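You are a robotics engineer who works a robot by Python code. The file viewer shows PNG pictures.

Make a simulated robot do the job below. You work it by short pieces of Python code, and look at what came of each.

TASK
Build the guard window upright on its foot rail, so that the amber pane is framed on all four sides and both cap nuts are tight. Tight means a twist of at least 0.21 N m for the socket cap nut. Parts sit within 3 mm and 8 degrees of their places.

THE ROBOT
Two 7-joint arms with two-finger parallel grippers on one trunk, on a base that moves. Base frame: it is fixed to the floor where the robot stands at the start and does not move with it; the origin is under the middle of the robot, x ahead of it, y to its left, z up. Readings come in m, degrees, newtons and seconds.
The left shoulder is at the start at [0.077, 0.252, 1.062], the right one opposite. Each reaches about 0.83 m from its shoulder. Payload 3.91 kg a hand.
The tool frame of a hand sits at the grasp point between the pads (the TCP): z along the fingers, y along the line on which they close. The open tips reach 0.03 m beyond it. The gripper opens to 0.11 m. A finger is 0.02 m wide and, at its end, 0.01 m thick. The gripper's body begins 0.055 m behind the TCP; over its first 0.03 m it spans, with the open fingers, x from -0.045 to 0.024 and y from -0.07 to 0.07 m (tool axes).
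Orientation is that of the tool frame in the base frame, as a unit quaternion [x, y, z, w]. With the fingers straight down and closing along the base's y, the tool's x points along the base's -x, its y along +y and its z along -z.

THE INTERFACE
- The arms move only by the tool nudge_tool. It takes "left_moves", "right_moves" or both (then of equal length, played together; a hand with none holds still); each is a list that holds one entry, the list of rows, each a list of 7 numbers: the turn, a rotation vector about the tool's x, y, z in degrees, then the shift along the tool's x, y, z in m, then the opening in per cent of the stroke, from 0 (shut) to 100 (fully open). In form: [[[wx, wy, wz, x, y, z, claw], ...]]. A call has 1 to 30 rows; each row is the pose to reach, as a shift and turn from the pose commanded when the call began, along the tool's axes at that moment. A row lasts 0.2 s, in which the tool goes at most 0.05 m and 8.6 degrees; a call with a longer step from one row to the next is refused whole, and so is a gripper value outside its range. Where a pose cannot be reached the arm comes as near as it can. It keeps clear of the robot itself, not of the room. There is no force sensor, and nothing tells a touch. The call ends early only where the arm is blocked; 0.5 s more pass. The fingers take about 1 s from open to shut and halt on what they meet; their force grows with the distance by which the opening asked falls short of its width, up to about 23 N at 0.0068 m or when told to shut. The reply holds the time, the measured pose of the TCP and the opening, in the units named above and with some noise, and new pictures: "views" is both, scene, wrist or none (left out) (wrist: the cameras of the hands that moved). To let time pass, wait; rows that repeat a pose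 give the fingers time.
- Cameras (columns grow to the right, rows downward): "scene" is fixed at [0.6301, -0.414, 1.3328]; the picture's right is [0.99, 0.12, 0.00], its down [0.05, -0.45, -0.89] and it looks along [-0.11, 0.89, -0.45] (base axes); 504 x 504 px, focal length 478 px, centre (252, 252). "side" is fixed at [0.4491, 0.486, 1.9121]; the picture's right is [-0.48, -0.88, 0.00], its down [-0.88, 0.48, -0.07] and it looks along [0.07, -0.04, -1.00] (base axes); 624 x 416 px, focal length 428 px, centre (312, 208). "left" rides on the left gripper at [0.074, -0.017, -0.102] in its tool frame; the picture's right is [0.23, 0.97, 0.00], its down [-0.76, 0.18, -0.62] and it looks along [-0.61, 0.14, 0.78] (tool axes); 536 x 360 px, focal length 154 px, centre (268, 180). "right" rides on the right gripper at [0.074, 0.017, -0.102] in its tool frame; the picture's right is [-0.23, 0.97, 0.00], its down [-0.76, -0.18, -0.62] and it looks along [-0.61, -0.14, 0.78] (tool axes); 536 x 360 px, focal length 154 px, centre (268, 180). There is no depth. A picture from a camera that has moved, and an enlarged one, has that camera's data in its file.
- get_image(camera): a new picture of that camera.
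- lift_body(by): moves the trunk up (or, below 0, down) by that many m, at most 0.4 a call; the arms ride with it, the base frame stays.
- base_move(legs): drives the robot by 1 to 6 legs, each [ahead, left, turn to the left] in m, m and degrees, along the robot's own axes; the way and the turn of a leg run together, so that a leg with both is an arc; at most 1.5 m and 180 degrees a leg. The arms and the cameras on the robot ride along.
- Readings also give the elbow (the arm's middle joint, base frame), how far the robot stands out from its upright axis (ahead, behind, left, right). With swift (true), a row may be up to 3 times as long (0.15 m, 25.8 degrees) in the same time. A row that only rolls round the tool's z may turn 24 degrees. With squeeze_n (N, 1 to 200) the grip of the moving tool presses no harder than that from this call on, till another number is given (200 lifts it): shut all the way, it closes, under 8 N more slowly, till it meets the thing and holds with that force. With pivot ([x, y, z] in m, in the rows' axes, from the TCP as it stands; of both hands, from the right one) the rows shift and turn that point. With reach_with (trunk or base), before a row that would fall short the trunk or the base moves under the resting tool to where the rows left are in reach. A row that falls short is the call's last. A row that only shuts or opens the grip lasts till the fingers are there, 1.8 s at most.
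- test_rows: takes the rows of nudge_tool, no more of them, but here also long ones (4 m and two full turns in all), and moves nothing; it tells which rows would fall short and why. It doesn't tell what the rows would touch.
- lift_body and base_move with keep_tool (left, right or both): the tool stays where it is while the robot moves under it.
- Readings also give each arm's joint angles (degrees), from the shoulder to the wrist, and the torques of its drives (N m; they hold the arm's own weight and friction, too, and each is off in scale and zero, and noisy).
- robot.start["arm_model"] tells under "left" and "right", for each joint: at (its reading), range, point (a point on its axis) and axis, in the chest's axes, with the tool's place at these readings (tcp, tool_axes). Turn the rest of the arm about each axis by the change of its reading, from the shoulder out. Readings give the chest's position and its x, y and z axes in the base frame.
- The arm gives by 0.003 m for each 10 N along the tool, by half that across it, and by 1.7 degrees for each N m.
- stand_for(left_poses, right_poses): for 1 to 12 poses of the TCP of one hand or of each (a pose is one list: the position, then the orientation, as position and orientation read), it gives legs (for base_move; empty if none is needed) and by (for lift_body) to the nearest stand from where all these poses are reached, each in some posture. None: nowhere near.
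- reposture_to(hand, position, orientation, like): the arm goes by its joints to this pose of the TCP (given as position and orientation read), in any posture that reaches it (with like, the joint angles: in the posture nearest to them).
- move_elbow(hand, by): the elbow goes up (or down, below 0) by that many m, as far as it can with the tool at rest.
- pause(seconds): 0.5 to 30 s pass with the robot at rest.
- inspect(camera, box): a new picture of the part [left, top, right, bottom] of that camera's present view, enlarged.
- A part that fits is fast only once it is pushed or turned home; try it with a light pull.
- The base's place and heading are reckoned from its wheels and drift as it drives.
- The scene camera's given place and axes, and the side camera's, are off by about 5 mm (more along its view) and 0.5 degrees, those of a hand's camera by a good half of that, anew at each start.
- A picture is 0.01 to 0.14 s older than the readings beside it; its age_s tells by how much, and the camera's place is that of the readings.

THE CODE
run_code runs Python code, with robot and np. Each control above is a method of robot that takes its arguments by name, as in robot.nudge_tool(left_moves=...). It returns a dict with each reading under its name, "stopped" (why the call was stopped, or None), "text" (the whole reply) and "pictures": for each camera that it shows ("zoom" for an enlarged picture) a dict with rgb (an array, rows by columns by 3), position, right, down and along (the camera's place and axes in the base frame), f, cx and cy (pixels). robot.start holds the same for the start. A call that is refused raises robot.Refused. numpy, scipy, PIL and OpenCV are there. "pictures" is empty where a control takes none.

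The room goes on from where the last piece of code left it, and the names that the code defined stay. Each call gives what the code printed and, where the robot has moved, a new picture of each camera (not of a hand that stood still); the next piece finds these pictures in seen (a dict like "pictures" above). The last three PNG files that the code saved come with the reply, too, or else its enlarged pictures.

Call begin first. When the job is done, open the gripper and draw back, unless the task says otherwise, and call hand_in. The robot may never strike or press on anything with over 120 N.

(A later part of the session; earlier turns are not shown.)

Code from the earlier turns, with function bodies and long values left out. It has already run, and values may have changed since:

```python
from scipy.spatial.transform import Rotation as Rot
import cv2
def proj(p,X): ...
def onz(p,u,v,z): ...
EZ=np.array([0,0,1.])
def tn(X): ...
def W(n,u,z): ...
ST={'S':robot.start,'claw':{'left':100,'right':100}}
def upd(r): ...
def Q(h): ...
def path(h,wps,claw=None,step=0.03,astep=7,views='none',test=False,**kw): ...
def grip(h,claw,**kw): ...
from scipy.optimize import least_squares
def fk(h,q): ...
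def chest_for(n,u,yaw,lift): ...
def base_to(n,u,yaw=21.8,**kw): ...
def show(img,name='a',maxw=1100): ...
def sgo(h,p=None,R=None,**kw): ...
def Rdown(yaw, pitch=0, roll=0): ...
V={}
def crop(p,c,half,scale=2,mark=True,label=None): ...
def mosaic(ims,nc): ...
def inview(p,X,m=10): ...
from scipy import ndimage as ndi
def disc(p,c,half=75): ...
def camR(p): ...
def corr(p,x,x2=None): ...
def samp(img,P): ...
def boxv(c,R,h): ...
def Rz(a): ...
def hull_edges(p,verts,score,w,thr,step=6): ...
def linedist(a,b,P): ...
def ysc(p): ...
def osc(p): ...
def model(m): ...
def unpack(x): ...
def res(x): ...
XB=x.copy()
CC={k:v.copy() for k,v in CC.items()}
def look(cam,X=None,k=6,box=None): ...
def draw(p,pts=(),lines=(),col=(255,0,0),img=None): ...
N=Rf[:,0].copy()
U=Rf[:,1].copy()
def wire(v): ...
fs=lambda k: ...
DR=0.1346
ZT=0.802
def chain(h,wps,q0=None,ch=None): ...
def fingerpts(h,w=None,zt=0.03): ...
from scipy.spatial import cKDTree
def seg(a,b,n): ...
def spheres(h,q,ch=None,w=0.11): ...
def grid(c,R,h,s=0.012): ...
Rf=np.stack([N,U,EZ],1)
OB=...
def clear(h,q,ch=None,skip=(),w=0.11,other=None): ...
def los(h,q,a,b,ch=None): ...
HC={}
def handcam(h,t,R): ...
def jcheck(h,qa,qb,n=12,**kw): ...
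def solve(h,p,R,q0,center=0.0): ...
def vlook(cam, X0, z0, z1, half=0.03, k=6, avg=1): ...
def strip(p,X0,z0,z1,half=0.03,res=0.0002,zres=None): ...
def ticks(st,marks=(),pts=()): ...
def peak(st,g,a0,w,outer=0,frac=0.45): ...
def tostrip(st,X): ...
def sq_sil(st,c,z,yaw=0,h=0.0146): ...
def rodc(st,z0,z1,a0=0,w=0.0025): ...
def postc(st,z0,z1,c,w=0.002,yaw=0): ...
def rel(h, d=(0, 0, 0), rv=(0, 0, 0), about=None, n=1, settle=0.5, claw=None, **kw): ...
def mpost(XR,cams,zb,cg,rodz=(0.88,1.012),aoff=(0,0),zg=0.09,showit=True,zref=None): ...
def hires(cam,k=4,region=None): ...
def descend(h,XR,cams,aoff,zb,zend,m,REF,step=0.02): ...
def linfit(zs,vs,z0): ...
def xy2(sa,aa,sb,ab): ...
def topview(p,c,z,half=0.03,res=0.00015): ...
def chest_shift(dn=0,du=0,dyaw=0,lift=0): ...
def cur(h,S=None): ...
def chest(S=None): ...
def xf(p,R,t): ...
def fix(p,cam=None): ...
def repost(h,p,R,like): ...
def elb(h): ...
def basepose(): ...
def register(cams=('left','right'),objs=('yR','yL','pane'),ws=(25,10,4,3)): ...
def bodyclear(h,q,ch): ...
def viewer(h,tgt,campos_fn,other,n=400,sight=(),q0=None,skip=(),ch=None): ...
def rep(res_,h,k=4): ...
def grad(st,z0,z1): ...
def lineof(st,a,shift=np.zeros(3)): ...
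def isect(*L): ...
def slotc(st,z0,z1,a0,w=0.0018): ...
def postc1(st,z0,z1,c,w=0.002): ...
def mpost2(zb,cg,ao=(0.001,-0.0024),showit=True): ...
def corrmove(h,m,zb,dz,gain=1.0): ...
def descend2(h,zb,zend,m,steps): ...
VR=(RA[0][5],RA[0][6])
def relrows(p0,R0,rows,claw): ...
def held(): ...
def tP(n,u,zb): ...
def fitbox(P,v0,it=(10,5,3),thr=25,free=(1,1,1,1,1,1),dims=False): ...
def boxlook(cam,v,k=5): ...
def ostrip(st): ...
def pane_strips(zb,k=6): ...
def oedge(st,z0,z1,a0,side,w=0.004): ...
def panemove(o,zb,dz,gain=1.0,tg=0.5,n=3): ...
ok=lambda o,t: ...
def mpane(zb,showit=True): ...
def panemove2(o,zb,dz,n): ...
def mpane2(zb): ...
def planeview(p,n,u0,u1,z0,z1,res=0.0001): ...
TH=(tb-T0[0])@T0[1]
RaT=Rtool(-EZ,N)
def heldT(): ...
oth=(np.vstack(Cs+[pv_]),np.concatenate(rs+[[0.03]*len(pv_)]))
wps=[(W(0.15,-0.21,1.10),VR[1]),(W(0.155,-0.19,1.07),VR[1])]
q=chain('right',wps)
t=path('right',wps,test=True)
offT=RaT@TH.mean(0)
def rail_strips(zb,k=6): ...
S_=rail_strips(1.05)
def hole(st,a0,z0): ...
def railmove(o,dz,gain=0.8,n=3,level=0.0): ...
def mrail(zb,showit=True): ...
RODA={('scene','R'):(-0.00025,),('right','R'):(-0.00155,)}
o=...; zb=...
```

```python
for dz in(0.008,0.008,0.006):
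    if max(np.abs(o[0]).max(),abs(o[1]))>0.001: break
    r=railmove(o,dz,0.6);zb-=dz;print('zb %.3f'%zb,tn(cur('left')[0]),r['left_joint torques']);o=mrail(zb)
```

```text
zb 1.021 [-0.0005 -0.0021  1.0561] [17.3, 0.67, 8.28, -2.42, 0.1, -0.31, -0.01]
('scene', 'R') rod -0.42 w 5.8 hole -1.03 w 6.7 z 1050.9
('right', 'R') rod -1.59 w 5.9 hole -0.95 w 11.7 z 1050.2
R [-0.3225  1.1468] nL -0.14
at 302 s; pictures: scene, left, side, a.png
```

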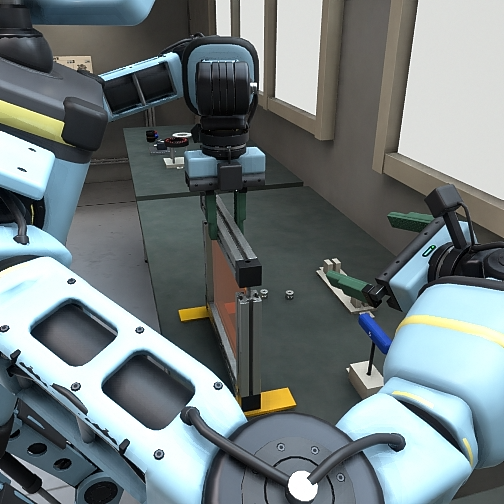

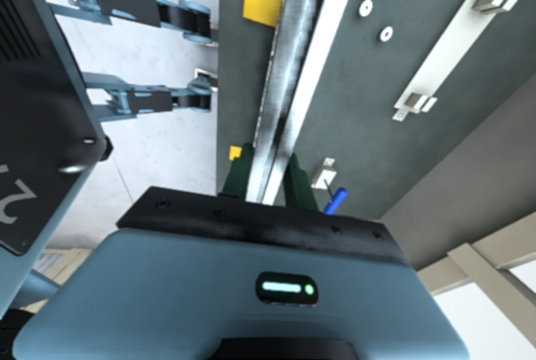

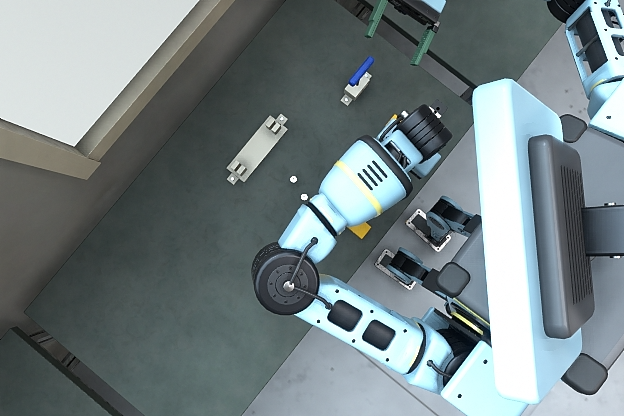

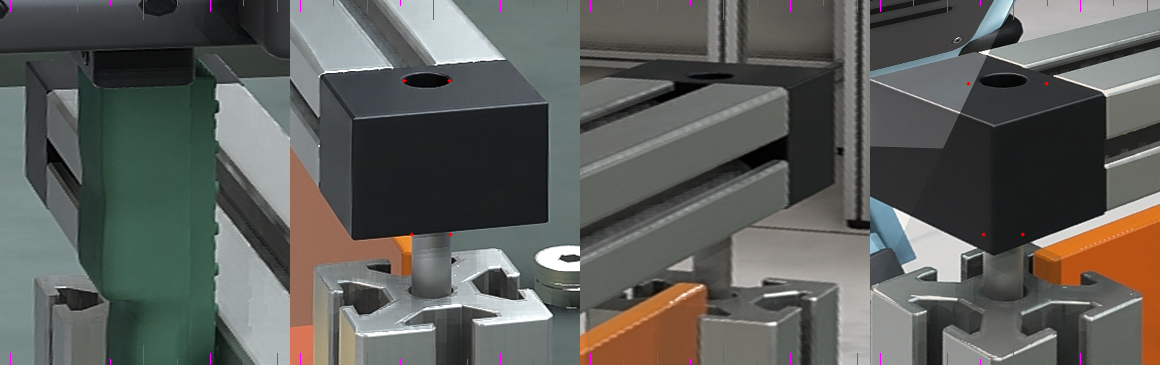

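```python
r=rel('left',(0.0004,-0.0003,-0.008),n=3);zb-=0.008;print('zb %.3f'%zb,tn(cur('left')[0]),r['left_joint torques']);o=mrail(zb,False)
r=rel('left',(float(np.clip(-0.6*(o[0][0]+o[1])/2,-.0004,.0004)),0,-0.007),n=3);zb-=0.007;print('zb %.3f'%zb,tn(cur('left')[0]),r['left_joint torques']);o=mrail(zb)
```

```text
zb 1.013 [ 0.0001 -0.002   1.047 ] [18.0, 0.86, 8.57, -2.47, -0.07, -0.05, 0.02]
('scene', 'R') rod -0.42 w 5.8 hole 0.17 w 6.7 z 1041.8
('right', 'R') rod -1.59 w 5.9 hole -1.25 w 6.9 z 1041.1
R [ 0.598  -0.0744] nL 0.90
zb 1.006 [ 0.0004 -0.0032  1.041 ] [17.74, 0.22, 8.47, -2.16, -0.01, -0.1, 0.01]
('scene', 'R') rod -0.42 w 5.8 hole -0.65 w 6.9 z 1036.0
('right', 'R') rod -1.59 w 5.9 hole -1.55 w 6.9 z 1035.7
R [-0.1789  0.2154] nL -0.08
at 305 s; pictures: scene, left, side, a.png
```

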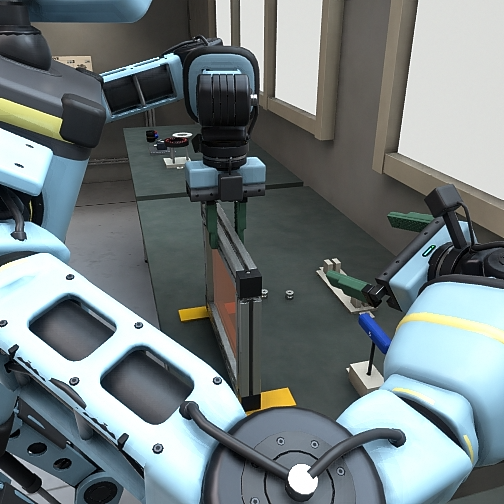

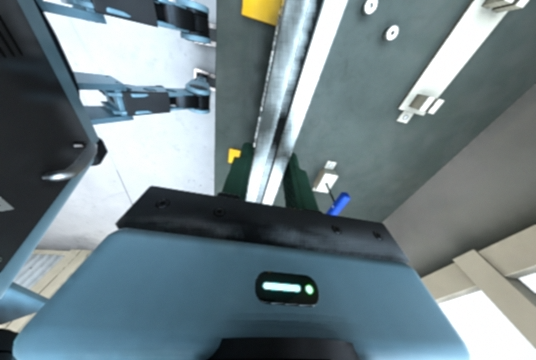

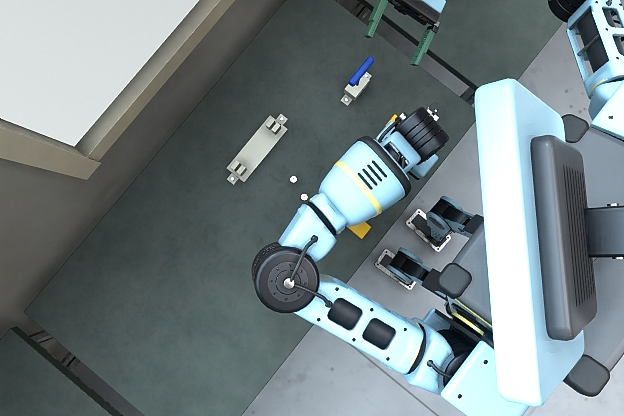

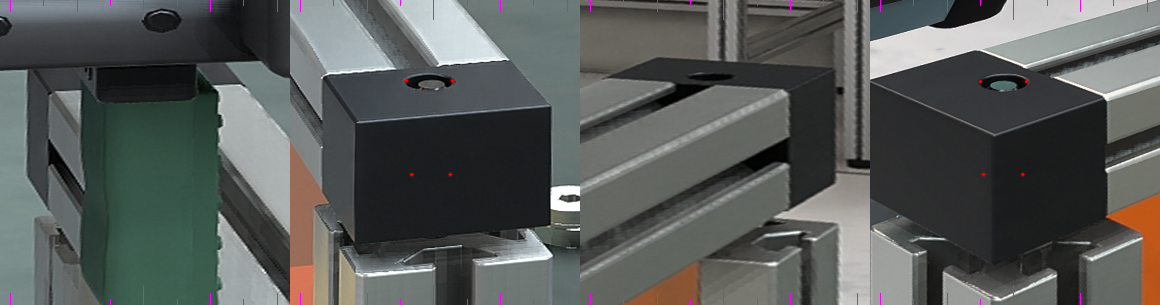

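```python
for dz in(0.003,0.003,0.003,0.0015):
    r=rel('left',(0,0,-dz),n=3);zb-=dz;print('zb %.4f'%zb,tn(cur('left')[0]),r['left_joint torques'])
    st=strip(vlook('scene',W(0,-DR,0),0.98,1.06,0.035),W(0,-DR,0),0.98,1.06,0.035,0.00015,0.00025)
    print('block edge z',st['z'][np.argmax(ndi.gaussian_filter1d(st['img'][:,250:300].astype(float).mean((1,2)),0.7)[120:190]-ndi.median_filter(st['img'][:,250:300].astype(float).mean((1,2)),15)[120:190])+120])
    if r['left_joint torques'][0]<15.5: break
S_=rail_strips(1.0);show(np.hstack([ticks(S_[k])[:,90:380] for k in [('scene','L'),('scene','R'),('right','L'),('right','R')]]),'a',1200)
```

```text
zb 1.0030 [-0.0001 -0.0018  1.0391] [17.54, 0.67, 8.64, -2.3, -0.02, -0.11, 0.06]
block edge z 1.0249999999999884
zb 1.0000 [-0.0009 -0.0018  1.035 ] [17.4, 0.72, 8.26, -2.24, -0.04, -0.04, 0.07]
block edge z 1.0217499999999873
zb 0.9970 [-0.0008 -0.0026  1.0344] [16.71, 0.28, 7.87, -1.2, 0.32, -0.2, 0.04]
block edge z 1.020749999999987
zb 0.9955 [-0.0004 -0.0029  1.0344] [16.03, 0.41, 7.06, -2.15, -0.29, -0.08, 0.05]
block edge z 1.0204999999999869
at 311 s; pictures: scene, left, side, a.png
```

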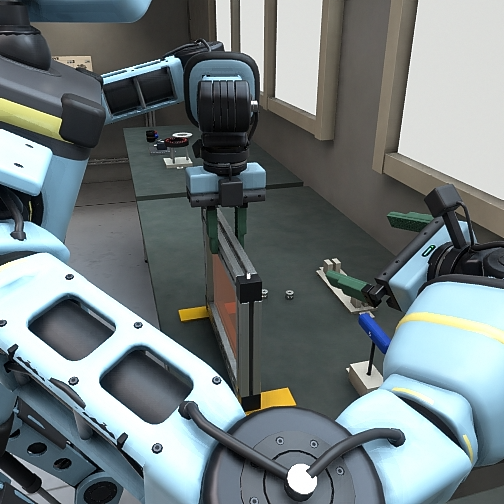

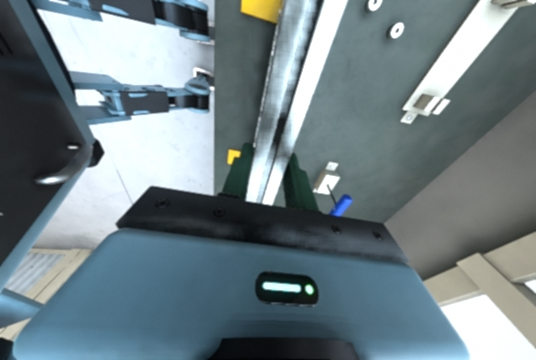

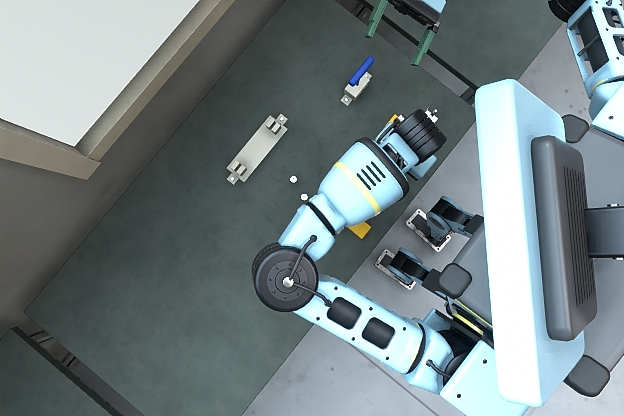

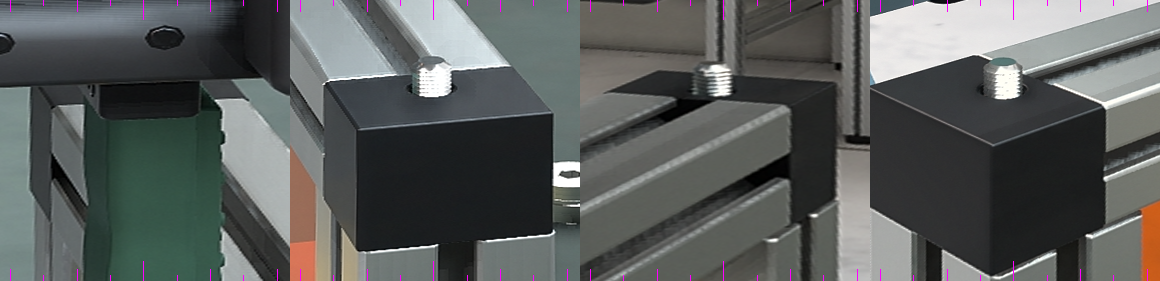

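```python
r=rel('left',(0,0,0.0015),n=1);print(grip('left',31));print(grip('left',55))
r=sgo('left',cur('left')[0]+0.08*EZ,RaT,step=0.015)
del OB['top'];OB['toprail']=grid(W(0,0,1.012),Rf,[.015,.15,.015])
a=look('side',XB[24:27],8);b=look('scene',W(0.145,0.157,0.81),8);c=look('right',W(0.145,0.157,0.81),8)
ims=[]
for p in(b,c):
    for X in(XB[24:27],XB[27:30]): ims.append(crop(p,proj(p,X),50,3))
show(mosaic(ims,4),'a',1200)
n1,n2=XB[24:27].copy(),XB[27:30].copy();print(tn(n1),tn(n2))
for X in(n1,n2):
  for yaw in(-90,0,90):
    q,e=solve('left',np.r_[X[:2],ZT+0.033],Rdown(yaw),Q('left'),0.2);print(yaw,np.round(q),e,clear('left',q,skip=('table','holder'),w=0.035))
for s in(1,-1):
  for yaw in(-90,90):
    q,e=solve('left',W(0,s*DR,1.065),Rdown(yaw),Q('left')+[0,0,0,0,0,0,yaw+90],0.2);print(s,yaw,np.round(q),e,clear('left',q,skip=('rods','toprail','postLs','postRs','pane'),other=spheres('right',Q('right')),w=0.03))
```

```text
0.0339
0.0606
left err [ 0.0003  0.0015 -0.0027] [-0.254   0.0332  0.1884]
[0.1121 0.1652 0.8165] [0.1626 0.1476 0.8165]
-90 [ 102.   38. -101.  105.   77.  -75.  -22.] 2.5420690768502593e-07 (np.float64(-0.0010018888657308267), 'table')
0 [ 104.   37. -103.  105.   78.  -74.   69.] 9.61251566506386e-07 (np.float64(-0.012823719727398167), 'postLs')
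90 [101.  38. -99. 105.  76. -77. 158.] 7.168419770899713e-06 (np.float64(-0.0010017333035119425), 'table')
-90 [ 103.   31. -100.   92.   80.  -75.  -28.] 1.886341262587663e-07 (np.float64(-0.0010027011027489152), 'table')
0 [ 104.   31. -102.   92.   81.  -74.   62.] 8.301114585765838e-07 (np.float64(-0.001002665836793648), 'table')
90 [ 104.   31. -102.   92.   81.  -74.  152.] 4.114404151789667e-06 (np.float64(-0.0010024440416182001), 'table')
1 -90 [132.  40. -93. 130. 107. -88.  -2.] 9.248016735939764e-08 (np.float64(0.19419829553228968), 'rail')
1 90 [ 152.   37. -114.  130.  115.  -72.  172.] 3.2127981083801975e-07 (np.float64(0.19419836734132298), 'rail')
-1 -90 [132.  -8. -92.  92. 108. -85.   8.] 1.9132179624538326e-08 (np.float64(0.06574269766890568), 'arm')
-1 90 [ 158.  -14. -114.   92.  139.  -61.  172.] 8.86626126527903e-05 (np.float64(0.06573641963170175), 'arm')
at 315 s; pictures: scene, left, side, a.png
```

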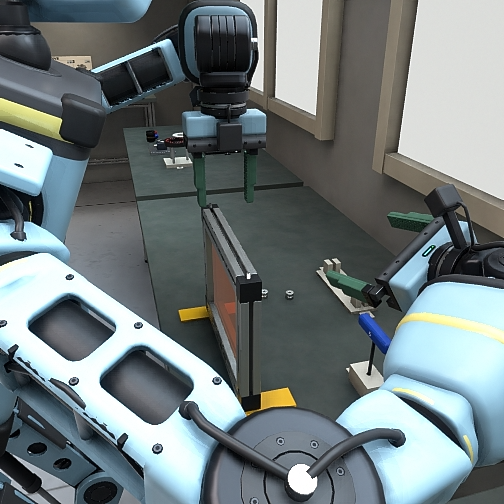

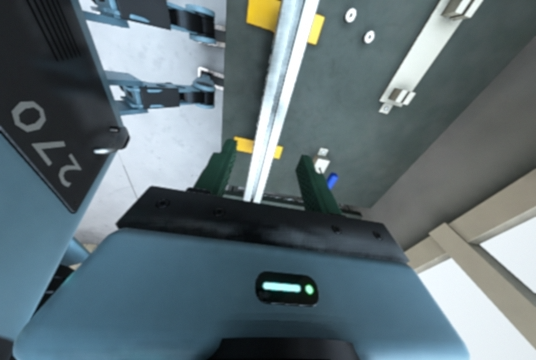

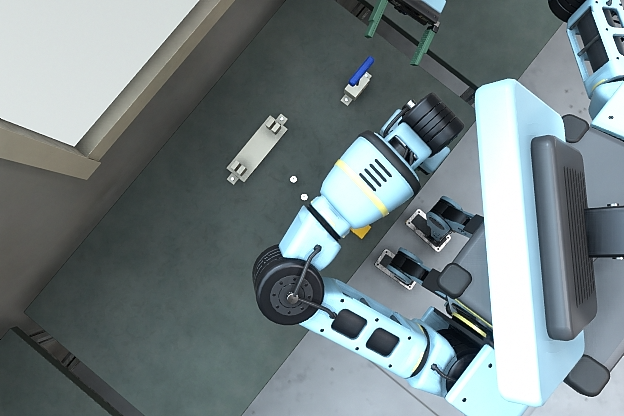

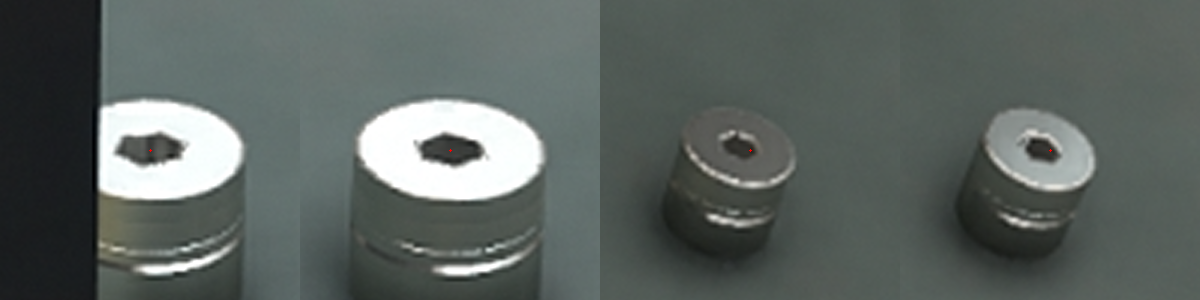

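```python
def clear(h,q,ch=None,skip=(),w=0.11,other=None):
    C,r=spheres(h,q,ch,w);out={}
    for k,P in OB.items(): out[k]=(cKDTree(P).query(C)[0]-r).min()
    T_=np.array([tn(c) for c in C]);ov=T_[:,0]>-0.12-r
    if ov.any(): out['table']=(T_[:,2]-r-ZT)[ov].min()
    out['wall']=(0.48-T_[:,0]-r).min()
    if other is not None: out['arm']=(np.linalg.norm(C[:,None]-other[0][None],axis=2)-r[:,None]-other[1][None]).min()
    out={k:v for k,v in out.items() if k not in skip}
    k=min(out,key=out.get);return round(float(out[k]),3),k
r=sgo('right',cur('right')[0]+0.012*N-0.012*U,VR[1],step=0.01)
Rn=Rdown(-90)
wps=[(W(0.13,0.165,1.12),Rn),(np.r_[n1[:2],0.93]+0.01*N,Rn)]
q=chain('left',wps);t=path('left',wps,test=True);print(t,clear('left',q,w=0.035))
if 'short' not in t: r=path('left',wps,step=0.02,claw=32);r=upd(robot.pause(seconds=0.5));print(Q('left'),elb('left'),clear('left',Q('left'),w=0.035))
show(look('scene',W(0.07,0.16,1.02),2.5),'a');show(look('right',W(0.07,0.16,0.98),3),'b')
```

```text
[134.  37. -93. 101. 108. -96. -27.] minmargin 19 err 0.0000 elb [-0.03  0.42  1.27] wr [0.13 0.16 1.31]
[ 118.   38. -104.  108.   90.  -78.  -22.] minmargin 22 err 0.0000 elb [-0.02  0.43  1.18] wr [0.12 0.17 1.12]
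every row is in reach (0.022, 'toprail')
[112.4  38.9 -97.  107.8  86.7 -83.3 -22.2] [-0.0209  0.4359  1.1607] (0.021, 'toprail')
at 321 s; pictures: scene, right, left, side, a.png, b.png
```

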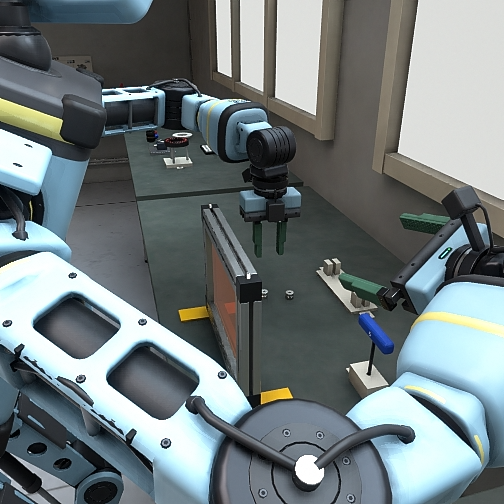

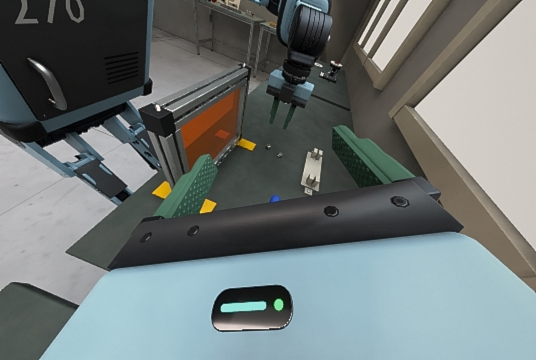

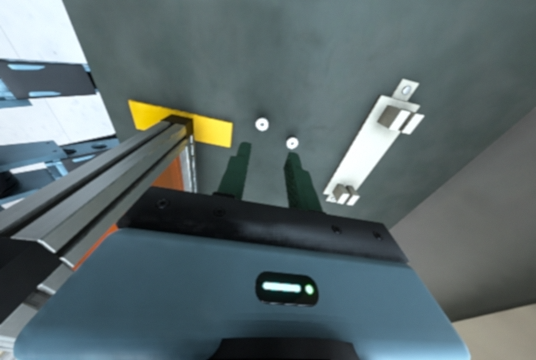

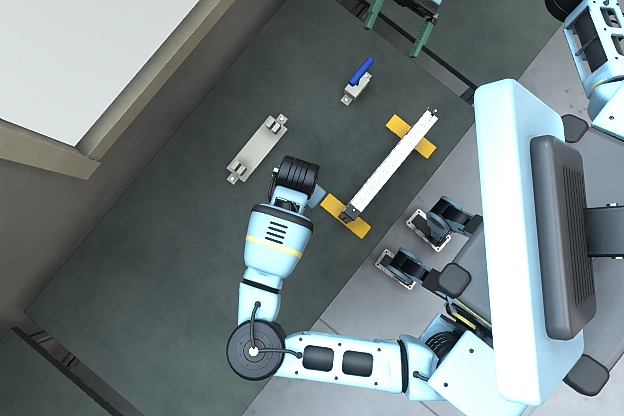

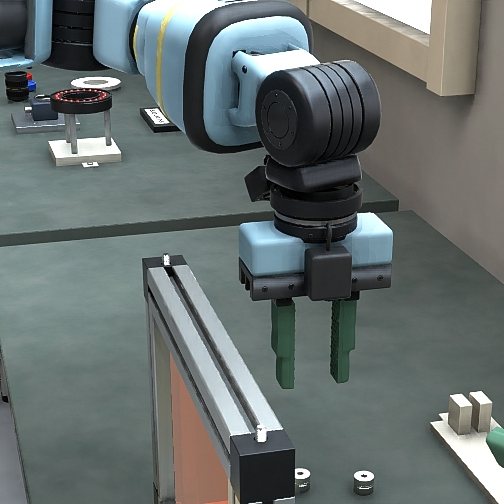

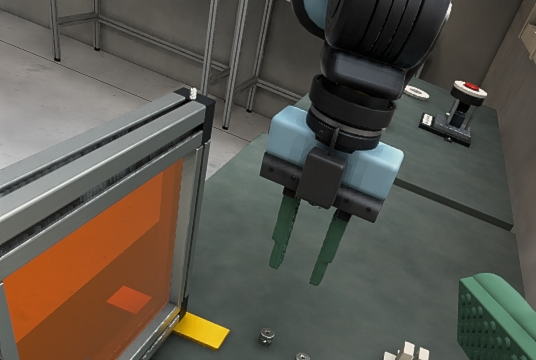

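```python
sdn=fix(seen['side'],'side')
print([np.round(tn(onz(sdn,*q,1.13)),3) for q in [(312,212),(305,245),(320,170),(316,190)]])
r=sgo('left',np.r_[n1[:2],ZT+0.033+0.02],Rn,step=0.015);r=upd(robot.pause(seconds=0.5));print(tn(cur('left')[0]),elb('left'))
def circ(c,r,n=24,ax=None):
    P=[c+r*(np.cos(a)*N+np.sin(a)*U) for a in np.linspace(0,2*np.pi,n+1)];return list(zip(P[:-1],P[1:]))
p=look('left',n1,5);show(draw(p,fingerpts('left'),circ(n1,0.0085)),'a')
p=look('right',n1,8);show(draw(p,fingerpts('left'),circ(n1,0.0085)),'b')
p=look('scene',n1+0.02*EZ,8);show(draw(p,fingerpts('left'),circ(n1,0.0085)),'c')
```

```text
[array([0.058, 0.196, 1.13 ]), array([0.03 , 0.251, 1.13 ]), array([0.096, 0.128, 1.13 ]), array([0.078, 0.161, 1.13 ])]
[0.1123 0.1644 0.8553] [-0.0239  0.4314  1.1252]
at 324 s; pictures: scene, left, side, a.png, b.png, c.png
```

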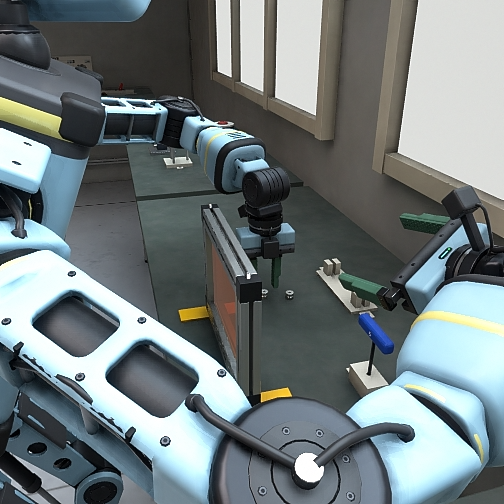

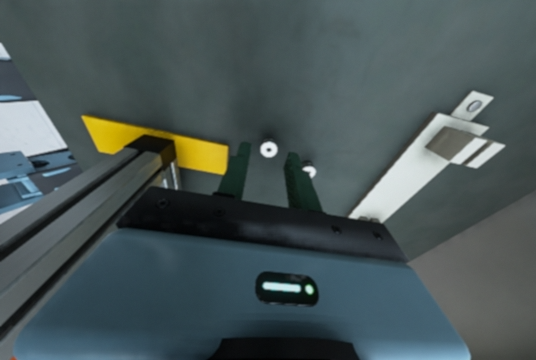

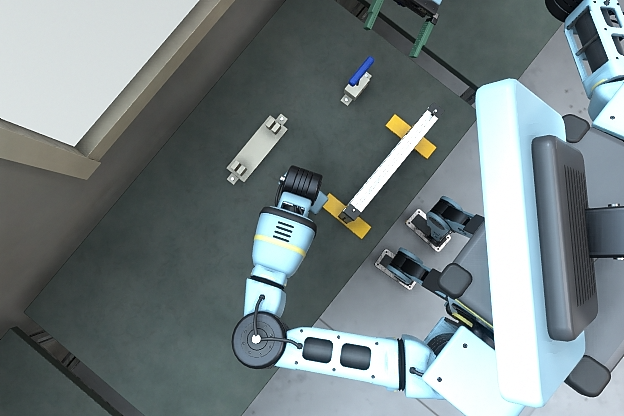

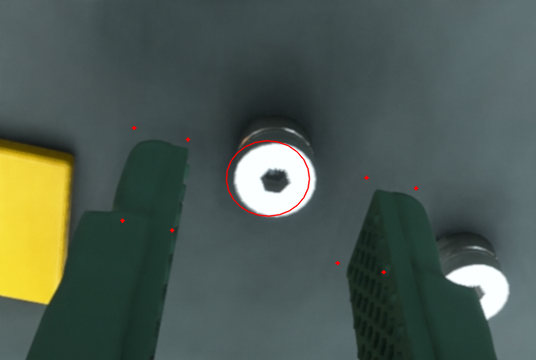

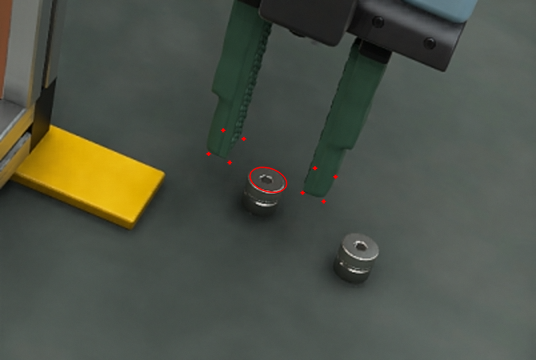

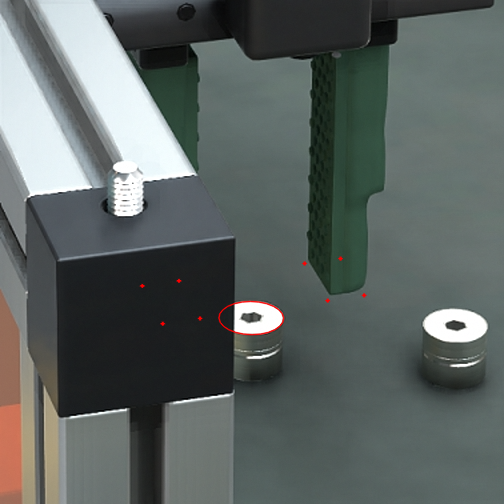

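```python
def nut_in_tool(h,zt,X0=None,showit=None):
    t,R=cur(h);X0=t+R@np.array([0,0,t[2]-zt]) if X0 is None else X0
    p=look(h,X0,6);g=p['rgb'].astype(float).min(2);c=proj(p,X0)
    # dark hex inside the top disc
    top=topview(p,X0,zt,0.015,0.0001).astype(float).min(2);sm=ndi.gaussian_filter(top,2)
    yy,xx=np.mgrid[-100:101,-100:101];rr=np.hypot(xx,yy);ker=((rr>38)&(rr<72))/((rr>38)&(rr<72)).sum()-0.6*((rr>86)&(rr<98))/((rr>86)&(rr<98)).sum()-0.4*(rr<22)/(rr<22).sum()
    sc=cv2.filter2D(top,-1,ker,borderType=cv2.BORDER_REPLICATE);j,i=np.unravel_index(sc.argmax(),sc.shape)
    # refine on the disc's rim
    ang=np.linspace(0,2*np.pi,72,endpoint=False);rs=np.arange(68,96,0.5);P=[]
    for a in ang:
        v=ndi.map_coordinates(sm,[j+rs*np.sin(a),i+rs*np.cos(a)],order=1,mode='nearest');k=np.argmin(np.gradient(v));P.append((i+rs[k]*np.cos(a),j+rs[k]*np.sin(a)))
    P=np.array(P);s=least_squares(lambda x:np.hypot(P[:,0]-x[0],P[:,1]-x[1])-x[2],[i,j,80],loss='soft_l1');i,j,rad=s.x
    X=np.r_[X0[:2],zt]-(i*0.0001-0.015)*U-(j*0.0001-0.015)*N
    if showit: show(draw(p,fingerpts(h,zt=0.028)+[X],circ(X,rad*1e-4)),showit)
    return R.T@(X-t),X,rad*0.1
AX={'left':np.array([-0.0007,0.0008])}
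r=sgo('left',np.r_[n1[:2],ZT+0.036],Rn,step=0.008);r=upd(robot.pause(seconds=0.5))
for i in range(2):
    e,X,rad=nut_in_tool('left',0.8165,showit='a');print(e*1000,rad)
    d=cur('left')[1]@np.r_[e[:2]-AX['left'],0];r=rel('left',Rf.T@d+[0,0,ZT+0.0335-cur('left')[0][2]]*np.array([0,0,1 if i==0 else 0]),n=2)
e,X,rad=nut_in_tool('left',0.8165,showit='a');print(e*1000,rad,tn(cur('left')[0]))
p=look('right',n1,8);show(draw(p,fingerpts('left',zt=0.028),circ(n1,0.0085)),'b')
p=look('scene',n1,8);show(draw(p,fingerpts('left',zt=0.028),circ(n1,0.0085)),'c')
```

```text
[ 0.616   0.2967 21.1972] 8.268755489957615
[-2.7544  1.9445 18.9067] 8.323703235948683
[ 2.1348 -1.7899 18.7958] 8.203648470691736 [0.1134 0.1646 0.8353]
at 327 s; pictures: scene, left, side, a.png, b.png, c.png
```

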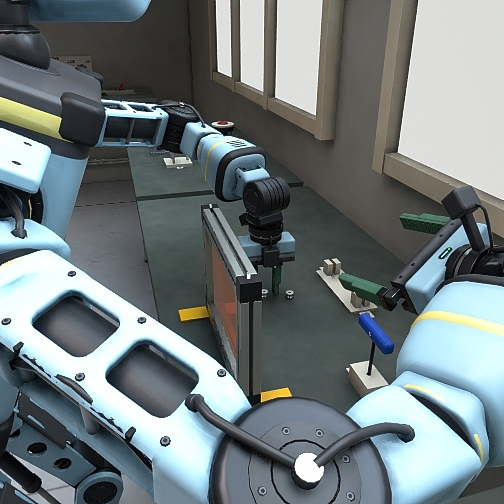

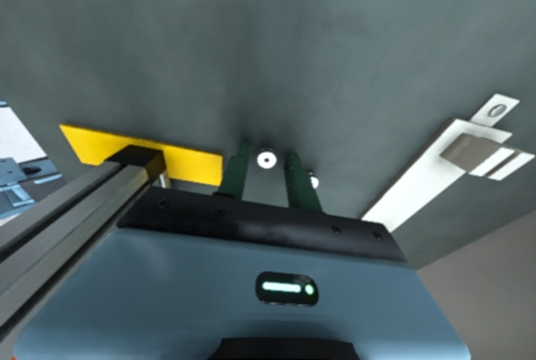

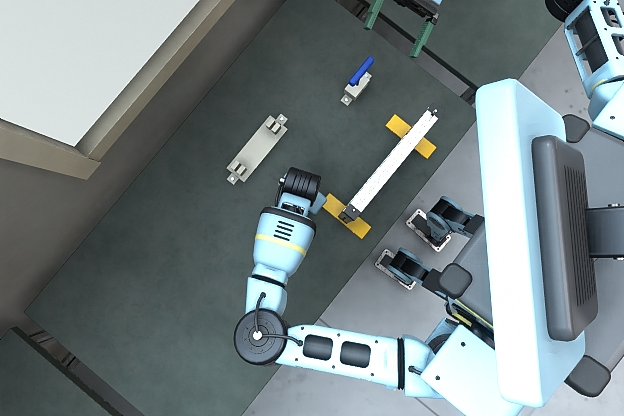

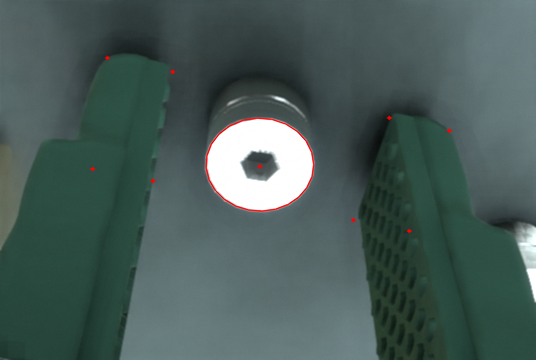

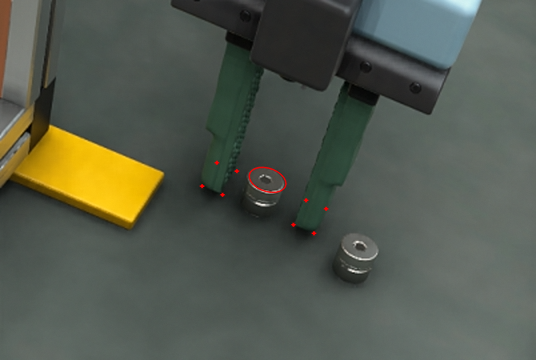

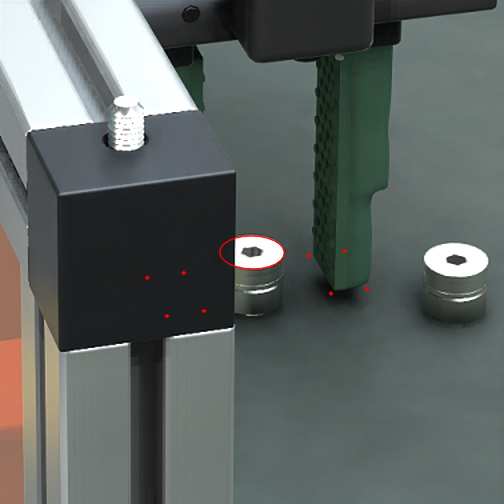

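```python
r=rel('left',(0,0,-0.002),n=2)
for i in range(6):
    e,X,rad=nut_in_tool('left',0.8165,showit='a');print(e*1000,round(rad,2),tn(cur('left')[0]))
    err=e[:2]-AX['left']
    if abs(err[0])<0.0005 and abs(err[1])<0.001: break
    d=cur('left')[1]@np.r_[0.3*err,0];r=rel('left',Rf.T@d,n=1)
p=look('scene',n1,8);show(draw(p,fingerpts('left',zt=0.028),circ(n1,0.0085)),'c')
```

```text
[ 1.5126 -0.455  17.3953] 8.22 [0.1133 0.1651 0.8339]
[-0.3951 -0.2705 17.0023] 8.33 [0.1134 0.1659 0.8335]
[-0.2671 -0.2235 17.0017] 8.34 [0.1134 0.1658 0.8335]
[ 0.122   0.5032 16.8986] 8.34 [0.1123 0.1652 0.8334]
[ 0.195   0.4658 16.8984] 8.36 [0.1122 0.1651 0.8334]
[-0.7833  1.1356 17.4007] 8.27 [0.1127 0.1672 0.8339]
at 333 s; pictures: scene, side, a.png, c.png
```

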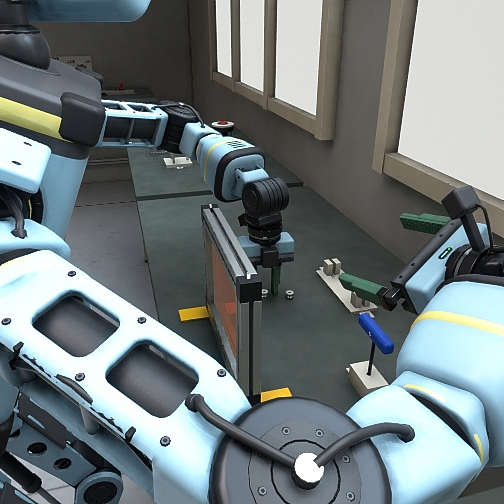

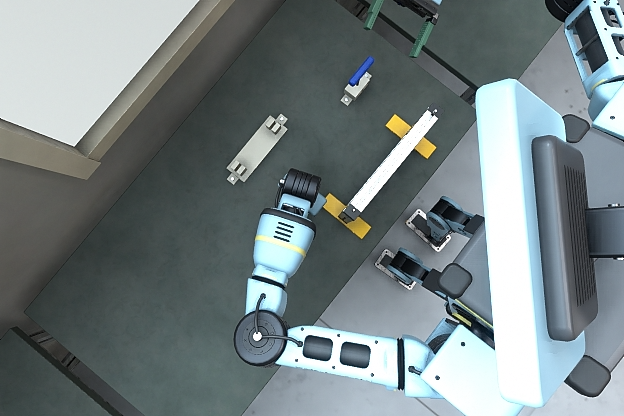

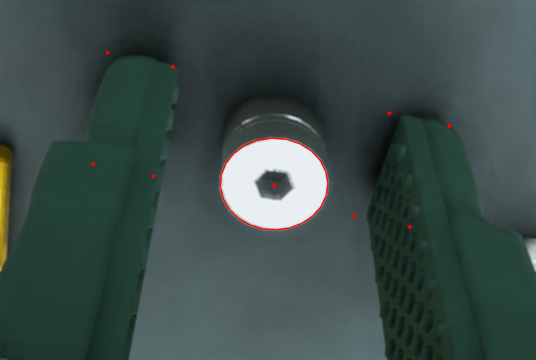

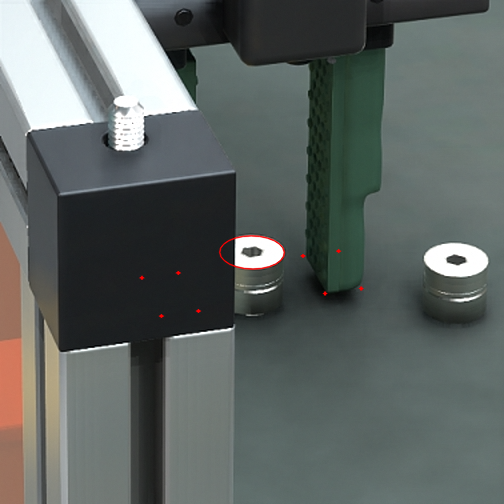

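```python
for h in('left','right'):
    L_=[(V[k]['tcp'][1].T@(corr(V[k],CC[h])['position']-V[k]['tcp'][0]),V[k]['tcp'][1].T@camR(corr(V[k],CC[h]))) for k in V if V[k]['cam']==h]
    print(h,np.std([l[0] for l in L_],0)*1000);HC[h]=(np.mean([l[0] for l in L_],0),Rot.from_matrix([l[1] for l in L_]).mean().as_matrix());print(HC[h][0])
def rigid(p,h):
    t,R=cur(h);Rc=R@HC[h][1];q=dict(p);q.update(position=t+R@HC[h][0],right=Rc[:,0],down=Rc[:,1],along=Rc[:,2]);return q
_look=look
def look(cam,X=None,k=6,box=None,own=False):
    p=_look(cam,X,k,box);return rigid(p,cam) if own else p
print(grip('left',0));r=upd(robot.pause(seconds=0.5))
t,R=cur('left');p=look('left',t+0.017*R[:,2],6,own=True);show(draw(p,fingerpts('left',zt=0.028)),'a')
wps=[(t+0.02*EZ+0.005*N,Rn),(W(0.125,0.165,1.10),Rn),(W(0,DR,1.09),Rn)]
tt=path('left',wps,test=True);print(tt)
if 'short' not in tt: r=path('left',wps,step=0.018);r=upd(robot.pause(seconds=0.5));print(Q('left'),r['left_gripper_width'])
XR=W(0,DR,0)
def nstrips(XR,z0=1.015,z1=1.095): return [strip(vlook(c,XR,z0,z1,0.025),XR,z0,z1,0.025,0.0001,0.00015) for c in('scene','right')]
ss=nstrips(XR);show(np.hstack([ticks(s) for s in ss]),'b');print([Rf.T@s['s'] for s in ss])
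```

```text
left [0.8374 0.8611 0.7816]
[ 0.0729 -0.0165 -0.1035]
right [1.169  0.8772 0.813 ]
[ 0.0682  0.0132 -0.0968]
0.0163
every row is in reach
left err [-0.0012 -0.0022 -0.0001] [ 0.3181  0.0618 -0.2247]
[130.3  39.4 -85.2 128.7 109.6 -94.1  -0.9] 0.0163
[array([ 0.9852, -0.1712,  0.    ]), array([0.9274, 0.3741, 0.    ])]
at 340 s; pictures: scene, left, side, a.png, b.png
```

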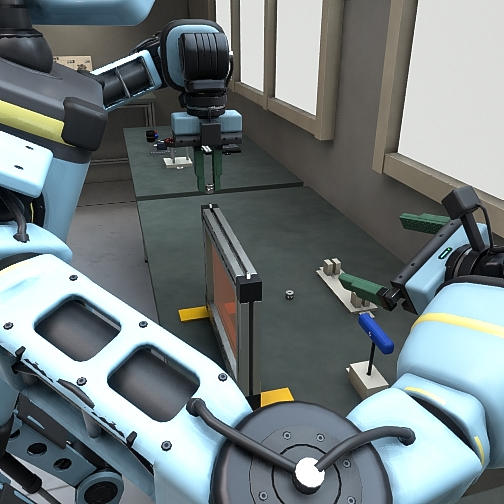

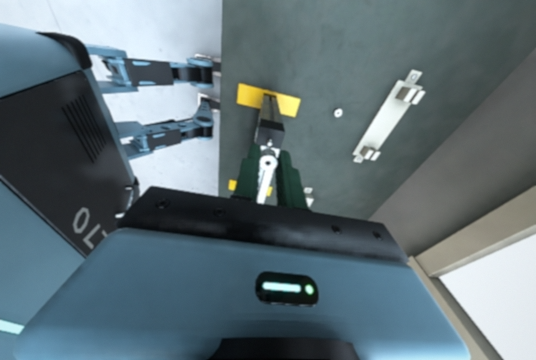

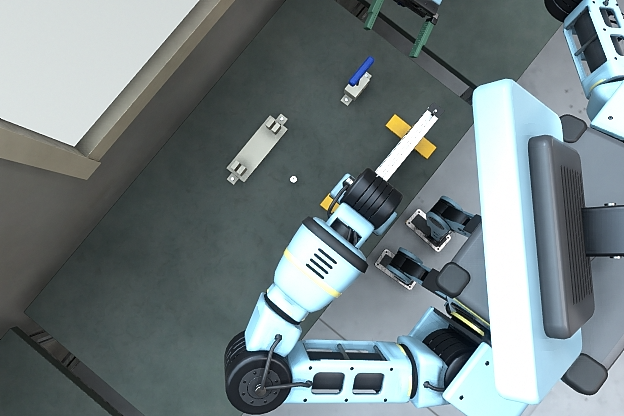

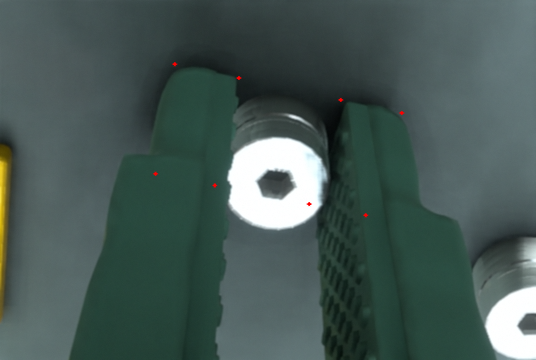

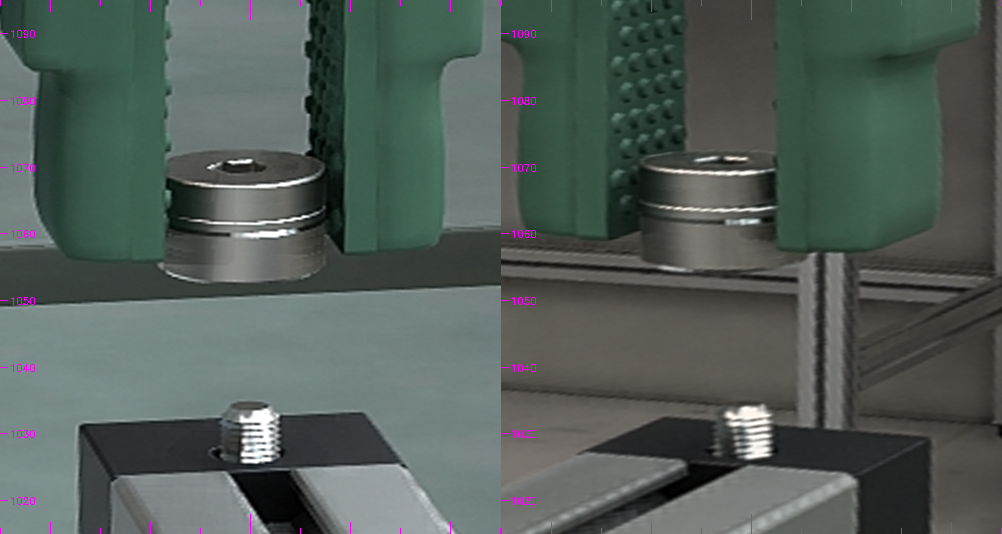

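```python
def mnut(XR,zb,a0=(0,0),r0=(0,0),name='b',w=0.002):
    ss=nstrips(XR,1.015,max(zb+0.03,1.06));o=[];PP=[]
    for st,a,rr in zip(ss,a0,r0):
        g=grad(st,zb+0.0003,zb+0.003);l,r=peak(st,g,a-0.0085,w),peak(st,g,a+0.0085,w)
        g=grad(st,1.027,1.032);l2,r2=peak(st,g,rr-0.003,0.0012,-1,0.4),peak(st,g,rr+0.003,0.0012,1,0.4)
        print('  nut l %.2f r %.2f (w %.2f) rod %.2f (w %.2f)'%(l*1e3,r*1e3,(r-l)*1e3,(l2+r2)*500,(r2-l2)*1e3));o.append(((l+r)/2,(l2+r2)/2));PP.append([q for q in[(l,zb+.0015),(r,zb+.0015),(l2,1.03),(r2,1.03)] if not np.isnan(q[0])])
    A=[(Rf.T@s['s'])[:2] for s in ss];d=np.linalg.solve(A,[o[0][0]-o[0][1],o[1][0]-o[1][1]]);print('off',d*1000)
    if name: show(np.hstack([ticks(s,pts=P) for s,P in zip(ss,PP)]),name)
    return d,o
def roll(h,deg,dz=0.0,step=12,claw=None,pivot=None,settle=0.3,**kw):
    # deg>0: clockwise seen from above (tool z down); dz>0: along the fingers
    if claw is not None: ST['claw'][h]=claw
    n=max(1,int(np.ceil(abs(deg)/step)));rows=[[0,0,float(deg*i/n),0,0,float(dz*i/n),ST['claw'][h]] for i in range(1,n+1)]
    if pivot is not None: kw['pivot']=[float(a) for a in pivot]
    r=upd(robot.nudge_tool(**{h+'_moves':[rows]},views='none',**kw))
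    if 'short' in r['text']: print([l for l in r['text'].split('\n') if 'short' in l])
    if settle: r=upd(robot.pause(seconds=max(settle,0.5)))
    return r
d0=mnut(XR,1.056,(-0.0008,-0.0028),(0,-0.0007),'a');print(Q('left'))
r=roll('left',-165);print(Q('left'),tn(cur('left')[0]))
d1=mnut(XR,1.056,(-0.0008,-0.0028),(0,-0.0007),'b',0.003)
```

```text
nut l -8.75 r 9.38 (w 18.13) rod -0.06 (w 5.75)
  nut l -10.83 r 7.26 (w 18.10) rod -0.89 (w 5.54)
off [-0.0204 -2.3345]
[130.3  39.4 -85.2 128.7 109.6 -94.1  -0.9]
[ 147.8   38.2 -103.8  128.8  115.7  -80.7  159. ] [-0.0025  0.1317  1.0898]
  nut l -10.51 r 9.11 (w 19.62) rod -0.09 (w 5.74)
  nut l -10.87 r 7.36 (w 18.24) rod -0.92 (w 5.43)
off [-0.7048 -0.4856]
at 344 s; pictures: scene, left, side, a.png, b.png
```

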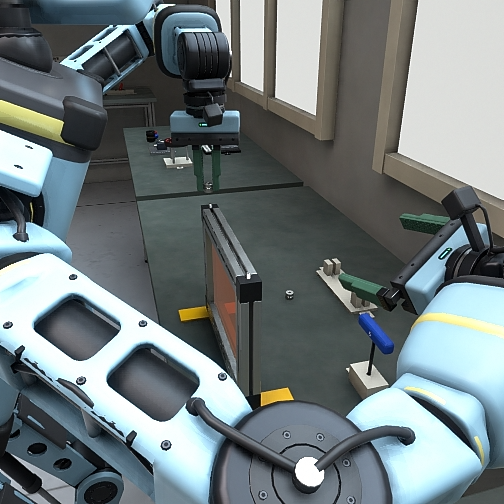

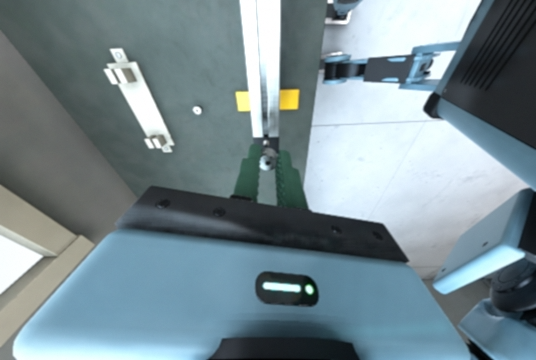

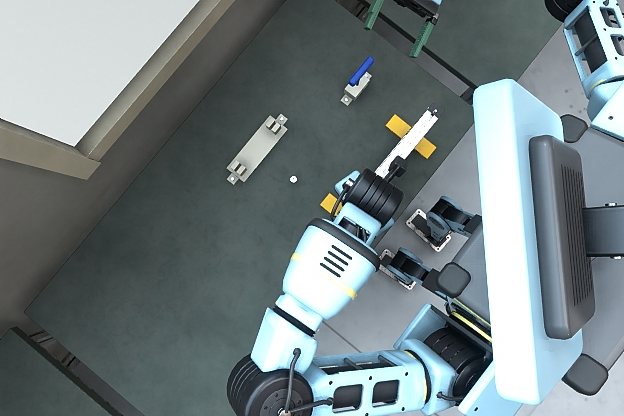

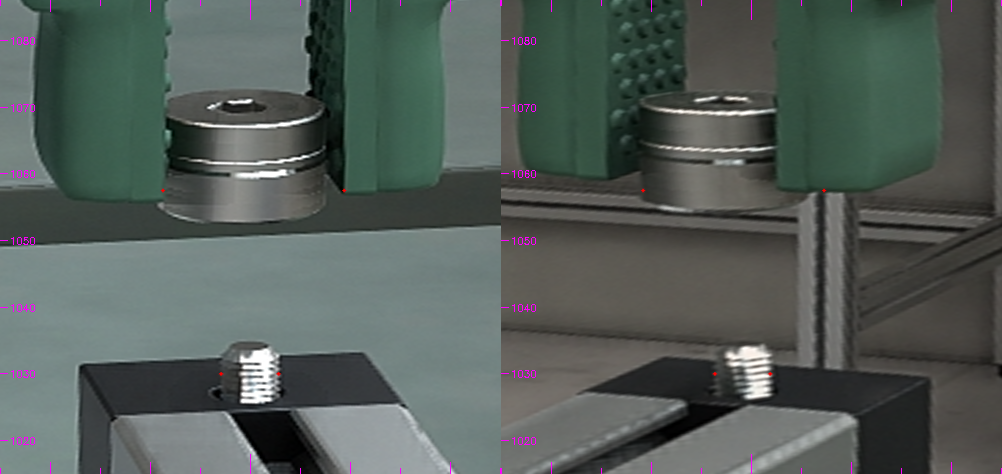

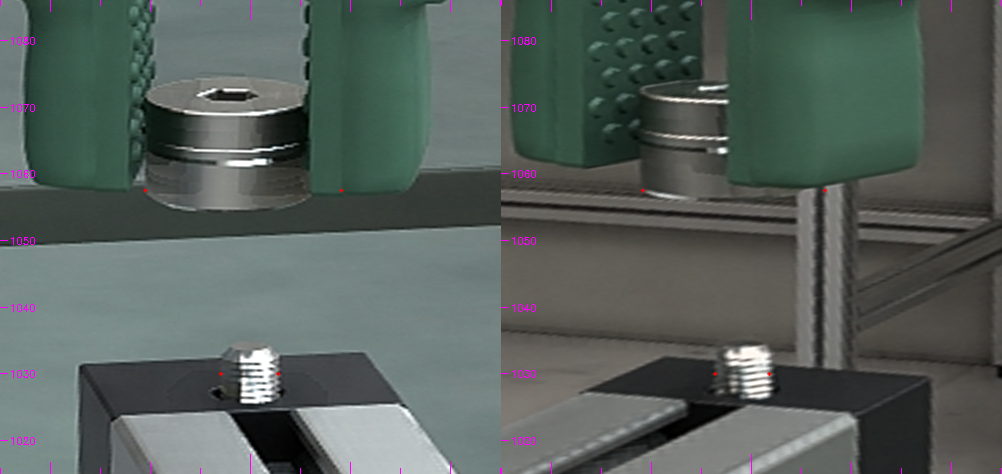

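```python
def mnut(XR,zb,a0=(0,0),r0=(0,-0.0009),name='b',w=0.0015,sides=(-1,-1),band=(0.002,0.006)):
    ss=nstrips(XR,1.015,max(zb+0.03,1.06));o=[];PP=[]
    for st,a,rr,sd_ in zip(ss,a0,r0,sides):
        g=grad(st,zb+band[0],zb+band[1]);e=peak(st,g,a+sd_*0.00845,w)
        g=grad(st,1.027,1.031);l2,r2=peak(st,g,rr-0.003,0.001,-1,0.4),peak(st,g,rr+0.003,0.001,1,0.4)
        rc=(l2+r2)/2 if abs(r2-l2-0.0057)<0.0005 else rr
        print('  nut %.2f rod %.2f (w %.2f)'%((e-sd_*0.00845)*1e3,rc*1e3,(r2-l2)*1e3));o.append((e-sd_*0.00845,rc));PP.append([q for q in[(e,zb+.004),(e-sd_*0.0169,zb+.004),(l2,1.029),(r2,1.029)] if not np.isnan(q[0])])
    A=[(Rf.T@s['s'])[:2] for s in ss];d=np.linalg.solve(A,[o[0][0]-o[0][1],o[1][0]-o[1][1]]);print('off',d*1000)
    if name: show(np.hstack([ticks(s,pts=P) for s,P in zip(ss,PP)]),name)
    return d
r=rel('left',(0.0013,0,-0.019),n=5)
d=mnut(XR,1.038,(0,-0.0009));print(tn(cur('left')[0]),np.degrees(Rf.T@cur('left')[1][:,2]))
```

```text
nut -0.57 rod -0.09 (w 5.78)
  nut -0.59 rod -0.91 (w 5.54)
off [-0.2375  1.4189]
[-0.0004  0.1327  1.069 ] [  0.052    0.4101 -57.2943]
at 346 s; pictures: scene, left, side, b.png
```

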